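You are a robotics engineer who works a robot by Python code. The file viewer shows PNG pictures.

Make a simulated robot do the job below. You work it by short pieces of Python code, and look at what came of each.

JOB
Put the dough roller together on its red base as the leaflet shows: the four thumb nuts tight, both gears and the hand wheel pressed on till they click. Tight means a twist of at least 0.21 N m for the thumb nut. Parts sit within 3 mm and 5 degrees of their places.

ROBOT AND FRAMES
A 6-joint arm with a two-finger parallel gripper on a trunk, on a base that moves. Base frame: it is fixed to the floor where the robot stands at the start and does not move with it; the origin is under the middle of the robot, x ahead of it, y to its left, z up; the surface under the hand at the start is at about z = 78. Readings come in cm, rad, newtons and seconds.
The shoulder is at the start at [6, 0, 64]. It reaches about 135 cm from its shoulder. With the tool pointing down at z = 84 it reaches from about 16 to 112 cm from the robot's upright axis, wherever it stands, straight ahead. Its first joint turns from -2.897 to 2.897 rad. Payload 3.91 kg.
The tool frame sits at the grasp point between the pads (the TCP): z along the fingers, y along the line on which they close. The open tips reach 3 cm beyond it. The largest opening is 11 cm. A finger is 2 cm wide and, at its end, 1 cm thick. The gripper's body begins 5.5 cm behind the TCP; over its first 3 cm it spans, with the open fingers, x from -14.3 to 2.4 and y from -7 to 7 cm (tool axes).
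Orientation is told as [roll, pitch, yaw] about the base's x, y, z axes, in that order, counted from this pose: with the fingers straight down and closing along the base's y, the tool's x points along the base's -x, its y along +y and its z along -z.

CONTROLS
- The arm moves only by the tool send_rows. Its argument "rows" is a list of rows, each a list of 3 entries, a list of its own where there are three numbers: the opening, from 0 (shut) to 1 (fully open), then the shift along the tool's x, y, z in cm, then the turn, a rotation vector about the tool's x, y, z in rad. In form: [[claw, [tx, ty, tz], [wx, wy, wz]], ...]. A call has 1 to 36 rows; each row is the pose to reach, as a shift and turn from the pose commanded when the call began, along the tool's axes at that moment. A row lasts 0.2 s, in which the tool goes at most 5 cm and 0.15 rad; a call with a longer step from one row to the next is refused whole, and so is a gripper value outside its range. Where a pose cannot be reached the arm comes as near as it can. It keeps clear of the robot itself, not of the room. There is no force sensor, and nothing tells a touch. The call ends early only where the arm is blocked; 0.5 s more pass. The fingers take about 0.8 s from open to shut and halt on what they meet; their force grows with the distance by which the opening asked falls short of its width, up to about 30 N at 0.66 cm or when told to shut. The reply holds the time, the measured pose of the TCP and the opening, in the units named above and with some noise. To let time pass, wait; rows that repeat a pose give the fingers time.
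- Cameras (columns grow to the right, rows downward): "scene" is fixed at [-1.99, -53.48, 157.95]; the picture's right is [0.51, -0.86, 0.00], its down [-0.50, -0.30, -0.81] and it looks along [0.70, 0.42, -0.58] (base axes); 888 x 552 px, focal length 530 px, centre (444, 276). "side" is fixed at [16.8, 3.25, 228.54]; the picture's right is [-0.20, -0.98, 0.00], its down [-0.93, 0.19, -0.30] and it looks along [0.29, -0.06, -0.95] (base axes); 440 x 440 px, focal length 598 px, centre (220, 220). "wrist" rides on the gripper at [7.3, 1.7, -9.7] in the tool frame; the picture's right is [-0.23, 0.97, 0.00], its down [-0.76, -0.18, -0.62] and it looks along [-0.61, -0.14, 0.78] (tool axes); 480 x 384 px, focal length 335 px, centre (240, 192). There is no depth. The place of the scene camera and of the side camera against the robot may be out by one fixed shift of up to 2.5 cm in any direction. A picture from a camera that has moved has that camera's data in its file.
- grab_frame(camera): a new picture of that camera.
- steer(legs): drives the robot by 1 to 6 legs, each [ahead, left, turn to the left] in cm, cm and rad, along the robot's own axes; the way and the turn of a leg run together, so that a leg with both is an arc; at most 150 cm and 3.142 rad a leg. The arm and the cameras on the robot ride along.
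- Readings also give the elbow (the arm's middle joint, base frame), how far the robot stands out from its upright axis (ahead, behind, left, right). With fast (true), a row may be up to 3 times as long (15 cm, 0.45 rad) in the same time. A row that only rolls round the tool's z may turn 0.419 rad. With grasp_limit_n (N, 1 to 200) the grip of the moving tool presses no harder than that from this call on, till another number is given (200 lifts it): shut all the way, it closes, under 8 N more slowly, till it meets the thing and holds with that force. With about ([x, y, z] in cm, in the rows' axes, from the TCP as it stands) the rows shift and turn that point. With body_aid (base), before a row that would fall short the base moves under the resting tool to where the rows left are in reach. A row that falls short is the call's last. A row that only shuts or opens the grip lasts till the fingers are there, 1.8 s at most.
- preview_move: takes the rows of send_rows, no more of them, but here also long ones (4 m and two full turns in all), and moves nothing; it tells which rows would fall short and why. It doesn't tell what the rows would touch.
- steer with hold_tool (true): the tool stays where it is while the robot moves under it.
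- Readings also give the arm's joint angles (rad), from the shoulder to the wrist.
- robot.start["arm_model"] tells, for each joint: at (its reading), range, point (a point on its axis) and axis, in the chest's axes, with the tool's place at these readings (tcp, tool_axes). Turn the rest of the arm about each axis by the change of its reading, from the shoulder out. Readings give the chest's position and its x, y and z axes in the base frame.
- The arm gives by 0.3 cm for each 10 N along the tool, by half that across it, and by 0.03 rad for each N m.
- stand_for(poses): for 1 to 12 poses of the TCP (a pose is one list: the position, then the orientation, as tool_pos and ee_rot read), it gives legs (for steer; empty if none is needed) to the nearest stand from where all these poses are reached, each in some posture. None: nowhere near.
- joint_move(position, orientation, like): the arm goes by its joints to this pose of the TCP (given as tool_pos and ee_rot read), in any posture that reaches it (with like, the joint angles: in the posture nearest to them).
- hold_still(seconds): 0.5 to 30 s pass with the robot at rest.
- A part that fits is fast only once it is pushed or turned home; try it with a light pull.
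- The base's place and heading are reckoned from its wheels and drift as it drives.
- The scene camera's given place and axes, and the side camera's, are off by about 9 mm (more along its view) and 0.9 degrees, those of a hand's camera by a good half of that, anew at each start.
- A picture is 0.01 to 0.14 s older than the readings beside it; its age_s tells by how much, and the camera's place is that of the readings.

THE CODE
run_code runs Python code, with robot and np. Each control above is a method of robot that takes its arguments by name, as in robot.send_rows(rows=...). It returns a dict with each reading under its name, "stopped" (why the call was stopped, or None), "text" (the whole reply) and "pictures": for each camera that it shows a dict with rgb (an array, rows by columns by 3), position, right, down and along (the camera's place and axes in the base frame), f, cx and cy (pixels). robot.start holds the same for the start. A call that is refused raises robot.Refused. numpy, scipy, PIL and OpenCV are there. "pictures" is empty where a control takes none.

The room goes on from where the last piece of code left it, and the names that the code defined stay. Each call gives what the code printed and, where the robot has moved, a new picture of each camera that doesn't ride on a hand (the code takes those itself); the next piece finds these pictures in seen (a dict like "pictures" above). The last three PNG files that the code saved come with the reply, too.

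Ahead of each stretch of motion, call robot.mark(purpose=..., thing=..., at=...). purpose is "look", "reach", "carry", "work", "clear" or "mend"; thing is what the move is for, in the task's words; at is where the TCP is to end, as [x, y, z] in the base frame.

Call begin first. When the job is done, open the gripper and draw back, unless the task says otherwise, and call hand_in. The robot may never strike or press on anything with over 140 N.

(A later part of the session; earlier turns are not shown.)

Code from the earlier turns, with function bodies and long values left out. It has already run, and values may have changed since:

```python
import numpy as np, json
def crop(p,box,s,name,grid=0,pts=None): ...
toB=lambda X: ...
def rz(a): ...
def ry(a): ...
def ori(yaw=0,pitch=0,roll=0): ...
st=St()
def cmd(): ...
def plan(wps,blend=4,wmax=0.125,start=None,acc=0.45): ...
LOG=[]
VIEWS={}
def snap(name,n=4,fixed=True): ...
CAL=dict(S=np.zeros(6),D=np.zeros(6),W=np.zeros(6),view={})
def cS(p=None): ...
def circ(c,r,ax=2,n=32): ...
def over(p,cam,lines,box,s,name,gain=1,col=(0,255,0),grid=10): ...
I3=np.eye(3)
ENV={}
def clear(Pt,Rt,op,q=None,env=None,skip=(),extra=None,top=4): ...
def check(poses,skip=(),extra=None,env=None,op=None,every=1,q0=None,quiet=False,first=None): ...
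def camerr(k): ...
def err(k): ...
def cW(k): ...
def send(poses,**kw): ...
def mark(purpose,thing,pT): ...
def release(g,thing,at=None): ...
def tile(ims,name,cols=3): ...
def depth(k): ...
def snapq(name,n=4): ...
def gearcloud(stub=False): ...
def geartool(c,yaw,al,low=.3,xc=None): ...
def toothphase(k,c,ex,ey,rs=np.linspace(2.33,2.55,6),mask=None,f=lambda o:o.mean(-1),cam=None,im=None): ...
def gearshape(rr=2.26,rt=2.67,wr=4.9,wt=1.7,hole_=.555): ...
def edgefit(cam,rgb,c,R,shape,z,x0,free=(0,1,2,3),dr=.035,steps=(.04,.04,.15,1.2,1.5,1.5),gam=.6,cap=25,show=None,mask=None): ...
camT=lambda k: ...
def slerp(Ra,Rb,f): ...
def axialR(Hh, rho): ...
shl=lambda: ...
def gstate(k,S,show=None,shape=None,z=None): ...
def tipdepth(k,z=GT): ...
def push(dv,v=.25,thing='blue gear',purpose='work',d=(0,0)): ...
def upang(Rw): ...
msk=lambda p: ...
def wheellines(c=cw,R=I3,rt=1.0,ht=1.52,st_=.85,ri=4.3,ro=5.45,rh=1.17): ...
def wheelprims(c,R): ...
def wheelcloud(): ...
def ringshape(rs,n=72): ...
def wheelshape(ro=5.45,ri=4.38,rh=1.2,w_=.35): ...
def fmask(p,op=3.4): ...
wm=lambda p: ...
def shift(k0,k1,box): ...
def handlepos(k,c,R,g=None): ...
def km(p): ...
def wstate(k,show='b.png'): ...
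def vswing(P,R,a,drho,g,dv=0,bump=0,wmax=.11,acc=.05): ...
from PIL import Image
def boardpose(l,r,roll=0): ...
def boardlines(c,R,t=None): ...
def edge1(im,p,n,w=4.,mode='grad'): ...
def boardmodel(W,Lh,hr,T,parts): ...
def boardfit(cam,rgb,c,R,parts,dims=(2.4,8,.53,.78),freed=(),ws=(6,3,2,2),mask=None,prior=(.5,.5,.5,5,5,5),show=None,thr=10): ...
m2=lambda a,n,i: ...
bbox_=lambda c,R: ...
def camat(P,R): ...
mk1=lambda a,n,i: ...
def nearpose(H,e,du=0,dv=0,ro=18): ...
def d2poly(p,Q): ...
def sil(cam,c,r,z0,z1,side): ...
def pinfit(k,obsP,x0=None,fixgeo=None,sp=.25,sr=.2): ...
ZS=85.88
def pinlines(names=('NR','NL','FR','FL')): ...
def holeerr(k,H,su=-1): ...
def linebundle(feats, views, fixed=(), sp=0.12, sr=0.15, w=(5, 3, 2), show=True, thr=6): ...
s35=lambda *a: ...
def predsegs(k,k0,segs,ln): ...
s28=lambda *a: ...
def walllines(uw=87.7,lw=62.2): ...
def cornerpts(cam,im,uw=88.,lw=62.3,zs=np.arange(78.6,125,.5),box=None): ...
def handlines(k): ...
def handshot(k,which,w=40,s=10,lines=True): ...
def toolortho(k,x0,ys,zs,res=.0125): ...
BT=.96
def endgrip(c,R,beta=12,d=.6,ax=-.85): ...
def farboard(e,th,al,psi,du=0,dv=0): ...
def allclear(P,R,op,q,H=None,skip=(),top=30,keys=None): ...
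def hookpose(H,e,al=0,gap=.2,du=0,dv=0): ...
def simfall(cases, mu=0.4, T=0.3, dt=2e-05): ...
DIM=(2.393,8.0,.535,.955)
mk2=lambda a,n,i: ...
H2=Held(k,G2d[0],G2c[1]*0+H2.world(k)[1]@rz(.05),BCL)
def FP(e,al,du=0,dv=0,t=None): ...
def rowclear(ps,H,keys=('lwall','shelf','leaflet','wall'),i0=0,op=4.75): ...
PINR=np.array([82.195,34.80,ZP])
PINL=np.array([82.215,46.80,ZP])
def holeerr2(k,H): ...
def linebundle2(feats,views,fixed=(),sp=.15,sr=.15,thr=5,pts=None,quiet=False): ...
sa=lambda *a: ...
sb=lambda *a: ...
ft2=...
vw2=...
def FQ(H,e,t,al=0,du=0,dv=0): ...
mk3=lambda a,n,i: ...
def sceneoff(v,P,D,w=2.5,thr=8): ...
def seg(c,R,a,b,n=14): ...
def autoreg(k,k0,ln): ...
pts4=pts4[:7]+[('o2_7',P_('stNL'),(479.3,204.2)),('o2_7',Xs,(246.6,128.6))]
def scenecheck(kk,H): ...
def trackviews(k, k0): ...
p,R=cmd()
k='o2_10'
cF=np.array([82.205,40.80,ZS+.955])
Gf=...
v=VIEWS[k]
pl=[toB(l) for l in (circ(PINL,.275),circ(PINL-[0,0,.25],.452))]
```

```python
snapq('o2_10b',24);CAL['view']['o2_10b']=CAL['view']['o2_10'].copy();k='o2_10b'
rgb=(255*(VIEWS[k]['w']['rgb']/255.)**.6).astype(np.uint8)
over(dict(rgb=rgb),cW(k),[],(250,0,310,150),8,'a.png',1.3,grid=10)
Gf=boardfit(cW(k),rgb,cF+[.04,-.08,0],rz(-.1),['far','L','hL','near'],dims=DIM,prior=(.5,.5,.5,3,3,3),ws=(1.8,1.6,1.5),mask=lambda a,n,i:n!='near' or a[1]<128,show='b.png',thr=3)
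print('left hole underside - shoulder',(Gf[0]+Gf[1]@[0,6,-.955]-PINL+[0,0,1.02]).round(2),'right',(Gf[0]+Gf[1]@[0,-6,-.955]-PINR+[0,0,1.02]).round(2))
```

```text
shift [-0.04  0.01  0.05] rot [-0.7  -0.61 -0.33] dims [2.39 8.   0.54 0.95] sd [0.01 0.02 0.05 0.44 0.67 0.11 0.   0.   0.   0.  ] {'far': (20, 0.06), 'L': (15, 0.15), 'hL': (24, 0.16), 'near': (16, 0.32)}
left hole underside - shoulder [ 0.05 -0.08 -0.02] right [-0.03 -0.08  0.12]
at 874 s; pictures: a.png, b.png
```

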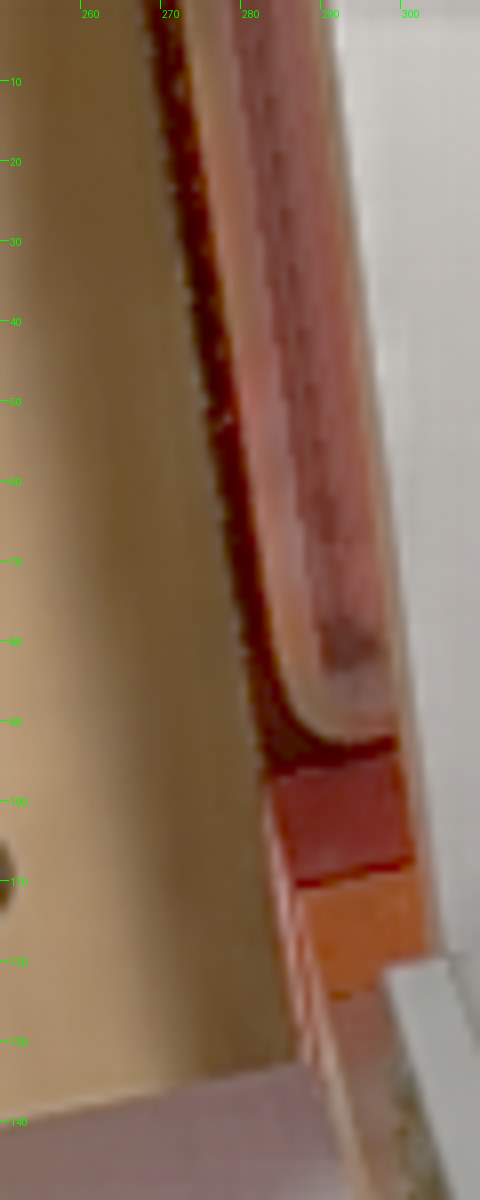

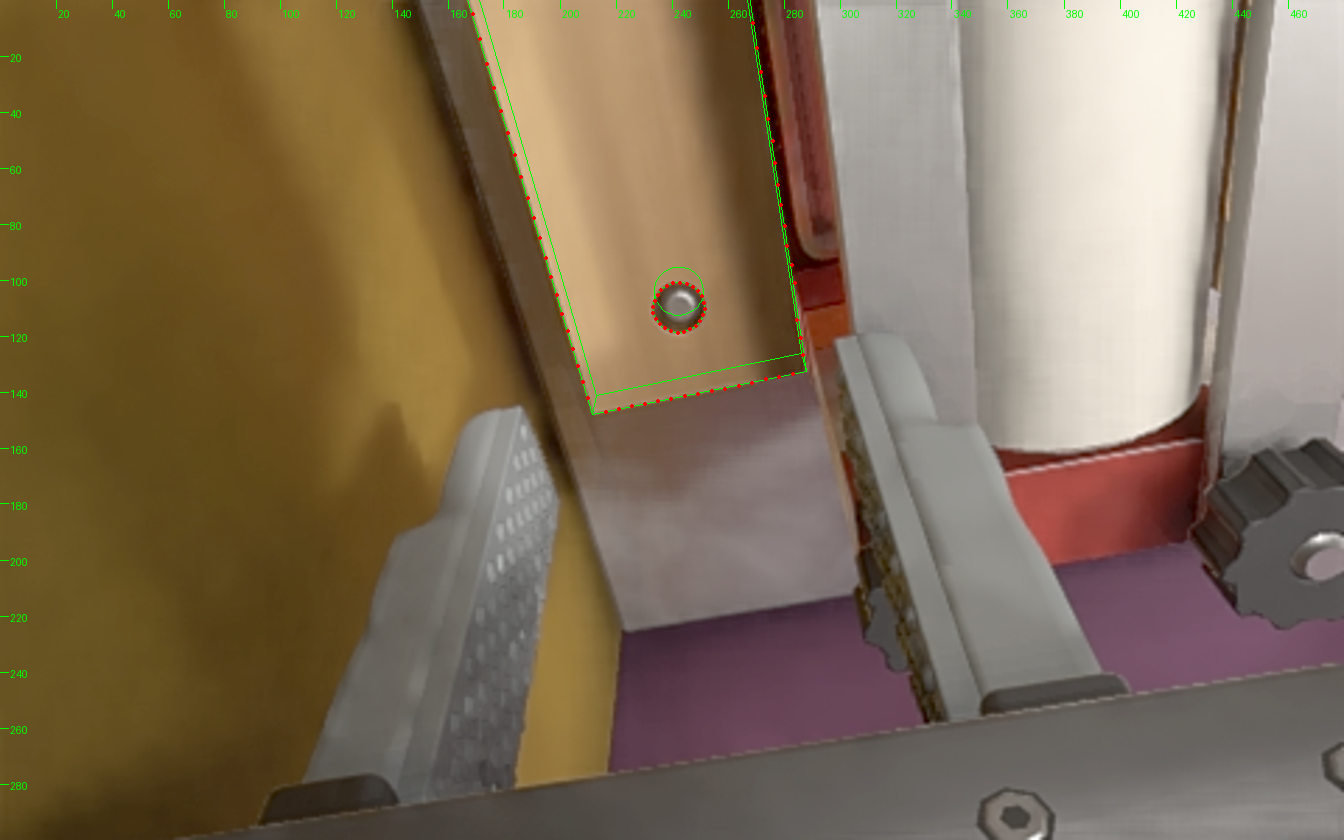

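```python
ENV['boardF']=bbox_(cF,I3)
p,R=cmd();e_,Re=err('o2_10');print(e_)
Rr=ry(-8)@R;Rend=ori(90,0)
w=[dict(p=p+[-.5,0,1.6],R=ry(-2)@R,v=1.5),dict(p=p+[-6,-.2,3.2],R=Rr,v=3.),dict(p=np.array([64,43.5,101.]),R=Rr,g=.7),dict(p=np.array([57,12,102.]),R=Rend,g=1.)]
ps=plan(w,blend=3)
pt=[(a+e_,Re@b,c) for a,b,c in ps]
q=check(pt,first=(p+e_,Re@R,st.g));rowclear(pt[:9],None,op=5.)
```

```text
[-0.25 -0.08 -0.05]
15 rows; q end [-19.  -5.   0. 101.   0.  84. -58.] max step [3. 4. 0. 6. 2. 4. 3.] 
   [(0.41, 'shelf', 'cam', 1), (1.02, 'tieF', 'tip', 0), (1.15, 'nutFL', 'tip', 0), (1.26, 'wall', 'body', 0), (1.48, 'lwall', 'copper', 0), (1.8, 'leaflet', 'cam', 1), (1.83, 'whiteB', 'tip', 1), (2.03, 'nutNL', 'tip', 2), (2.75, 'studs', 'tip', 2)]
0 [81.7 46.9 96.2] 43.0 {'shelf': (0.7, 'cam'), 'tieF': (1.02, 'tip'), 'nutFL': (1.15, 'tip'), 'wall': (1.26, 'body'), 'lwall': (1.48, 'copper'), 'leaflet': (2.42, 'forearm')}
1 [79.6 46.8 97.4] 48.0 {'shelf': (0.41, 'cam'), 'lwall': (1.55, 'copper'), 'leaflet': (1.8, 'cam')}
2 [76.6 46.6 98.3] 54.0 {'lwall': (1.76, 'copper'), 'shelf': (2.8, 'cam')}
3 [72.9 45.9 99.1] 60.0 {'lwall': (2.52, 'copper')}
4 [68.9 44.8 99.9] 66.0 {}
5 [ 65.   43.5 100.7] 71.0 {}
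6 [ 63.   40.  101.1] 76.0 {}
7 [ 62.1  35.9 101.2] 81.0 {}
8 [ 61.2  31.8 101.3] 85.0 {}
at 874 s; pictures: none, as the robot has not moved
```

```python
w=[dict(p=p+[-.5,.3,1.2],R=ry(-2)@R,v=1.5),dict(p=p+[-5.5,.45,2.2],R=Rr,v=3.),dict(p=np.array([64,44,101.]),R=Rr,g=.7),dict(p=np.array([57,12,102.]),R=Rend,g=1.)]
ps=plan(w,blend=3)
pt=[(a+e_,Re@b,c) for a,b,c in ps]
q=check(pt,first=(p+e_,Re@R,st.g))
worst=min(d for a,b,c in pt for d,_,_ in clear(a,b,round(c*11.02,1),None,top=1));print(worst)
if worst>.6:
    mark('clear','wooden board',ps[-1][0]);r=send(ps,grasp_limit_n=200);v=snap('end',12)
    crop(v['s'],(300,190,450,310),9,'a.png');crop(v['d'],(30,115,190,215),9,'b.png')
```

```text
15 rows; q end [-19.  -5.   0. 101.   0.  84. -58.] max step [3. 4. 0. 6. 2. 4. 3.] 
   [(0.79, 'shelf', 'cam', 1), (0.91, 'nutFL', 'tip', 1), (0.92, 'tieF', 'tip', 0), (1.11, 'lwall', 'copper', 1), (1.21, 'nutNL', 'tip', 2), (1.38, 'wall', 'body', 0), (1.45, 'whiteB', 'tip', 1), (1.95, 'studs', 'tip', 1), (2.06, 'tieN', 'tip', 2)]
0.85
t 877.2 stop None | meas T [ 57.07  11.84 102.1 ] err [ 0.07 -0.16  0.1 ] roterr [-0.    0.11  0.19] open 10.89 q [-0.326, -0.091, 0.0, 1.756, 0.002, 1.475, -1.023]
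at 877 s; pictures: scene, side, a.png, b.png
```

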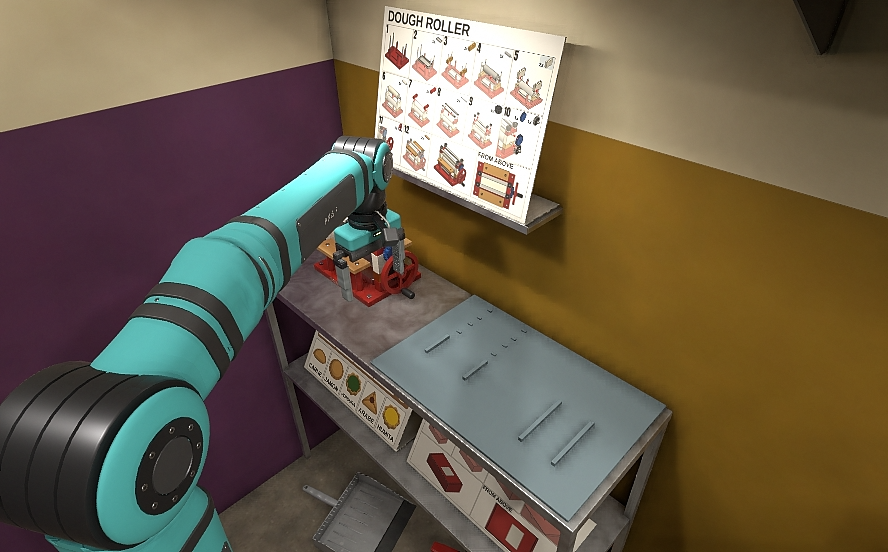

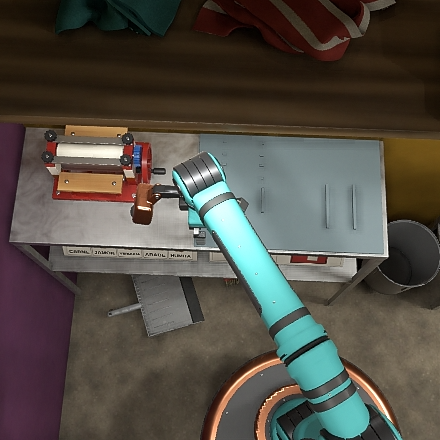

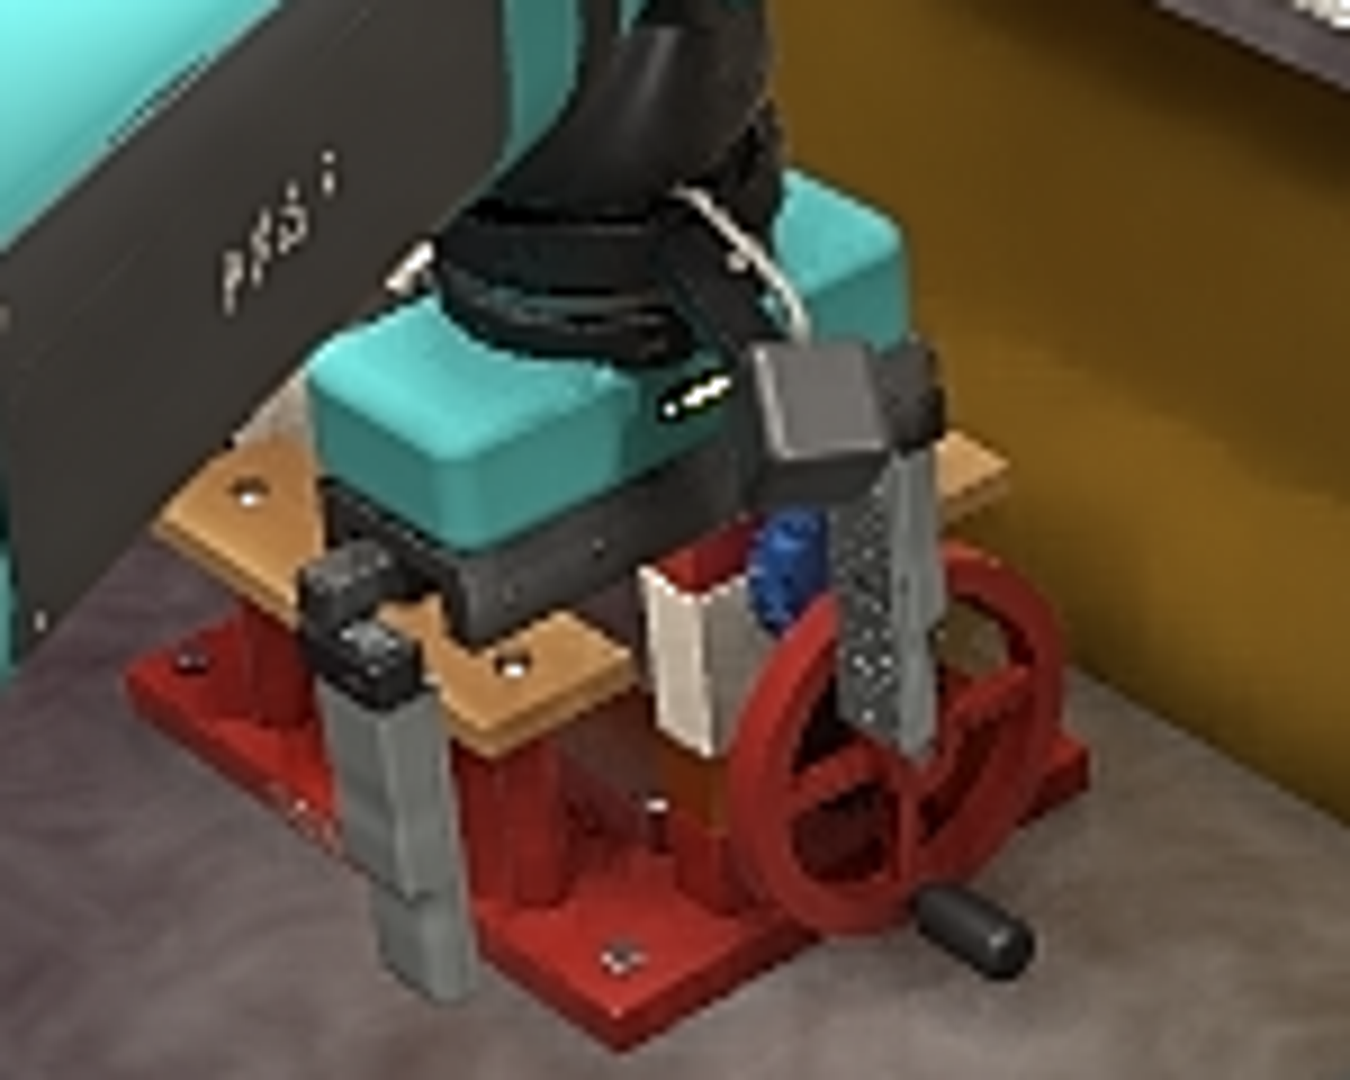

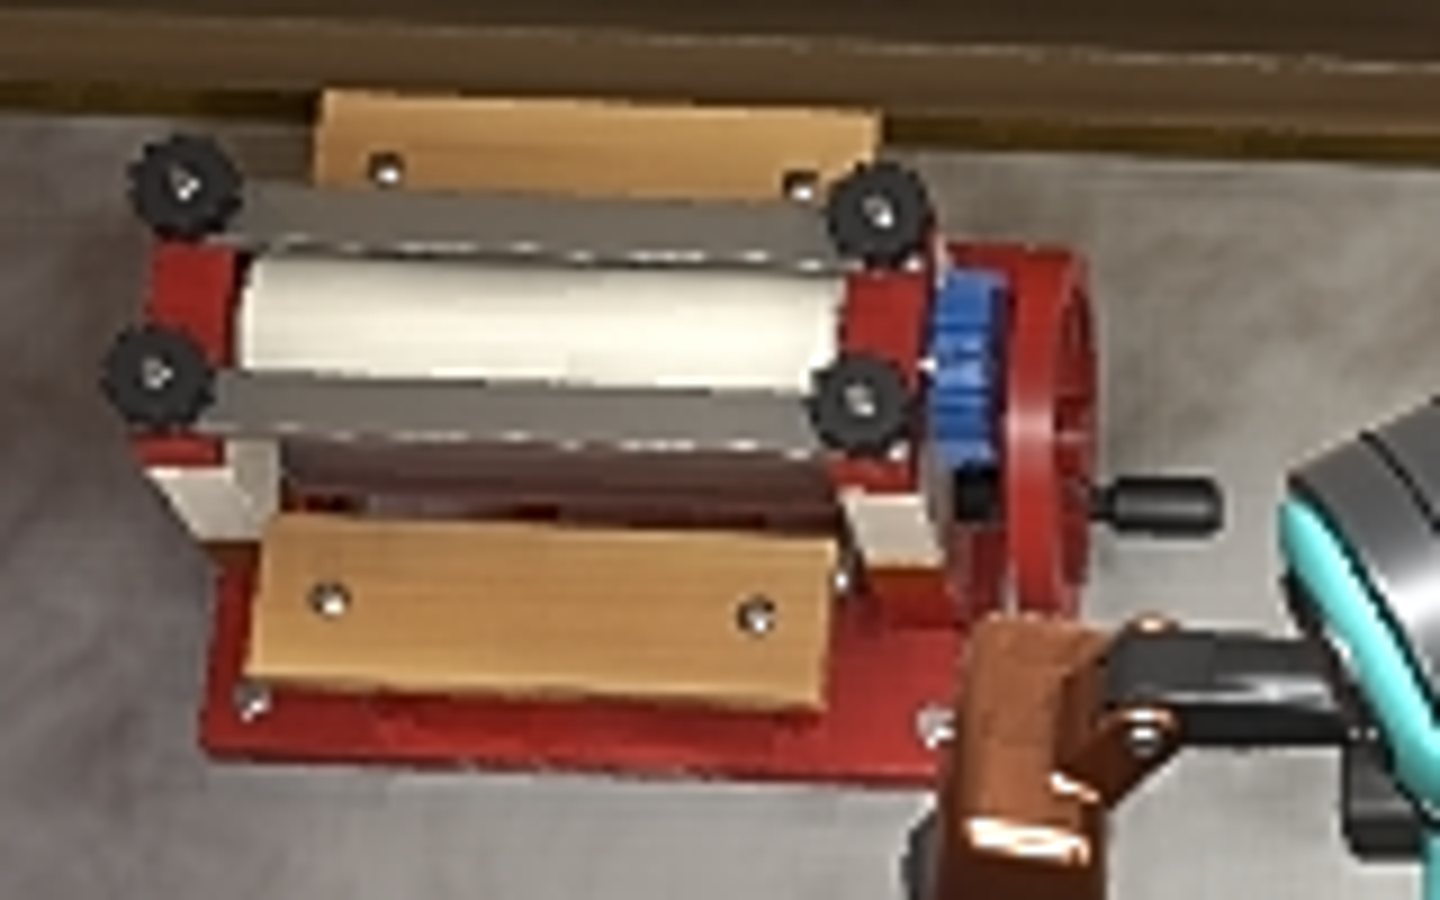

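```python
a=VIEWS['start'];b=VIEWS['end']
def dif(x,y):
    x=x.astype(np.float32);y=y.astype(np.float32);y=y*np.median(x,axis=(0,1))/np.median(y,axis=(0,1));return Image.fromarray(np.clip(np.abs(x-y)*3,0,255).astype(np.uint8))
tile([Image.fromarray(a['s']['rgb']),Image.fromarray(b['s']['rgb']),dif(a['s']['rgb'],b['s']['rgb']),Image.fromarray(b['w']['rgb']).resize((690,552))],'a.png',2)
tile([Image.fromarray(x).resize((600,600)) for x in(a['d']['rgb'],b['d']['rgb'])]+[dif(a['d']['rgb'],b['d']['rgb']).resize((600,600))],'b.png',3)
print([ (l.get('time'),l['stopped']) for l in LOG if l['stopped']])
```

```text
[]
at 877 s; pictures: a.png, b.png
```

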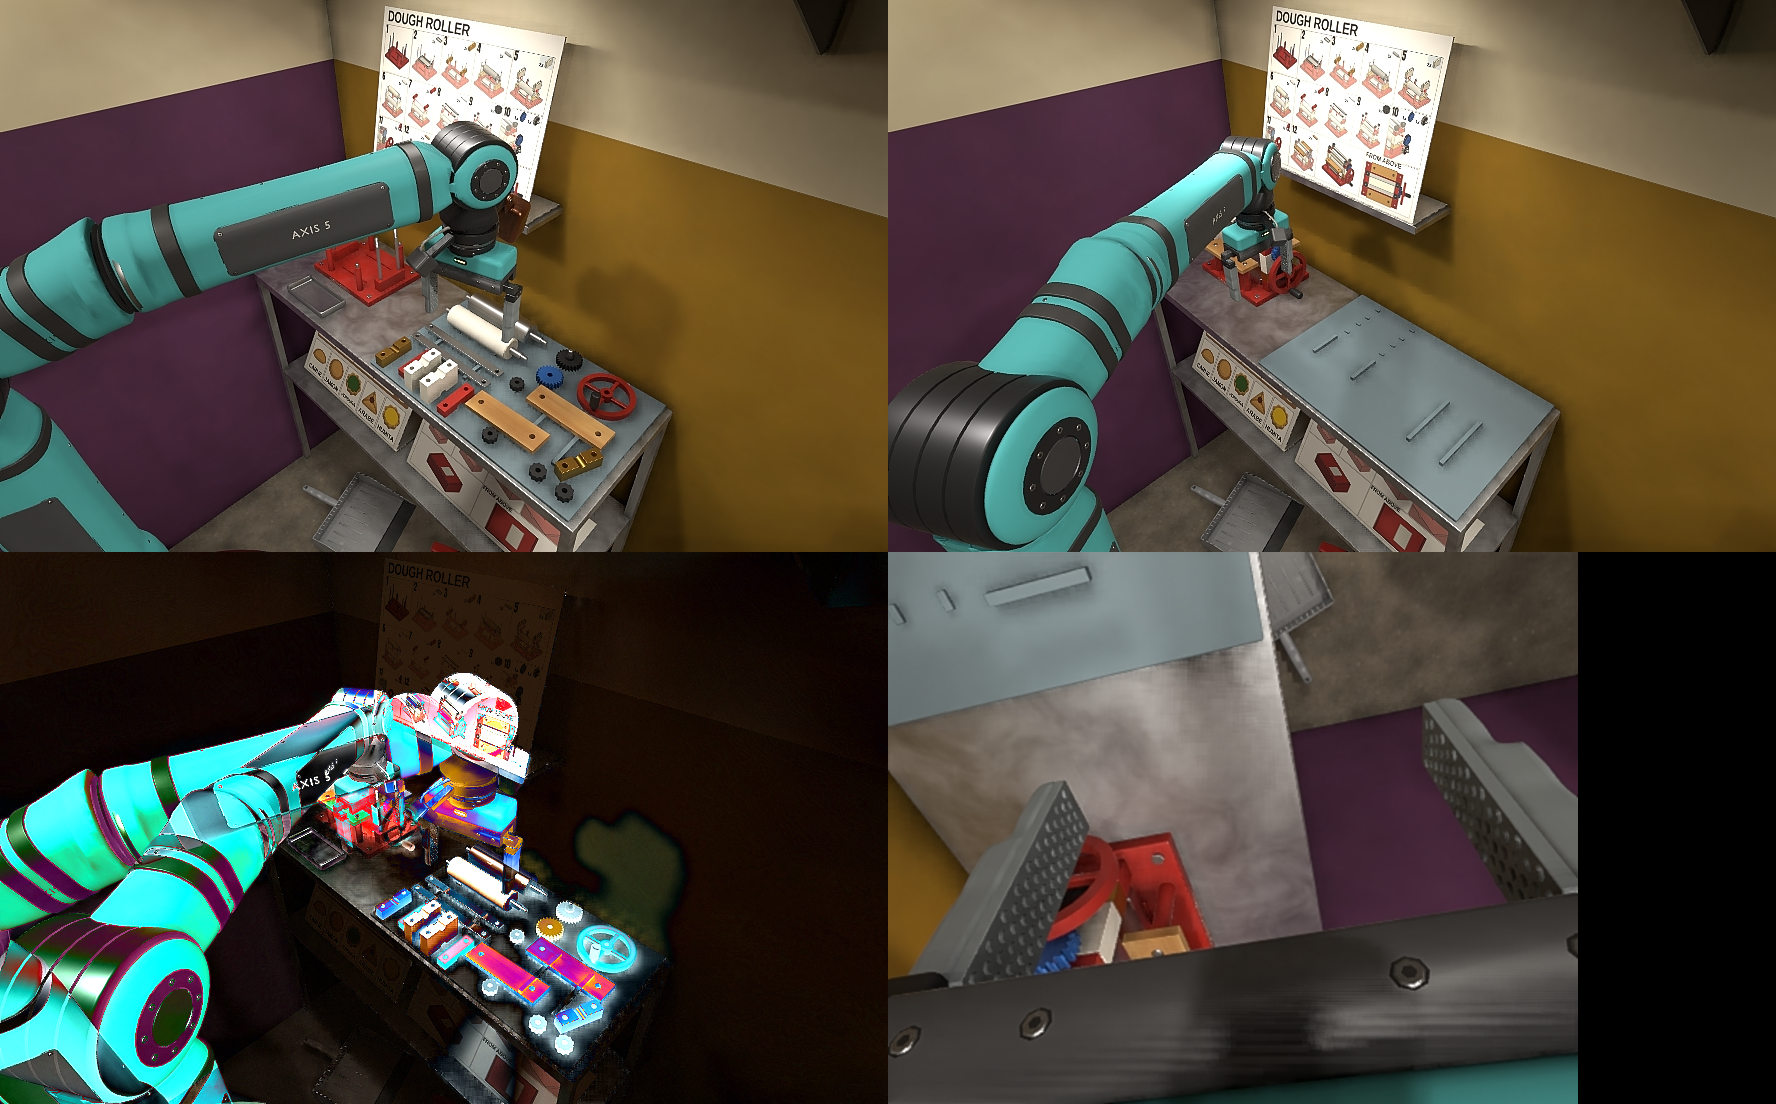

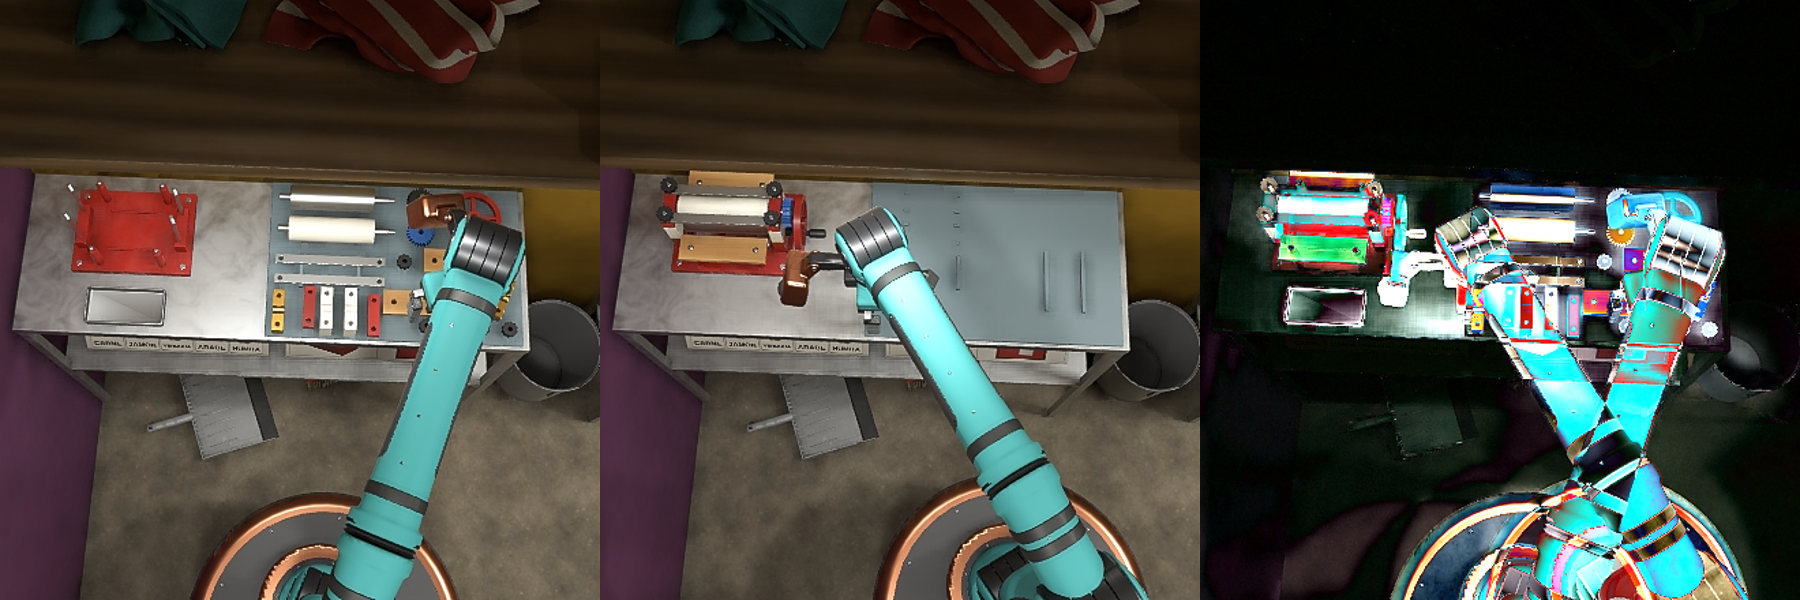

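Request:
hand_in()

```text
Handed in.
```

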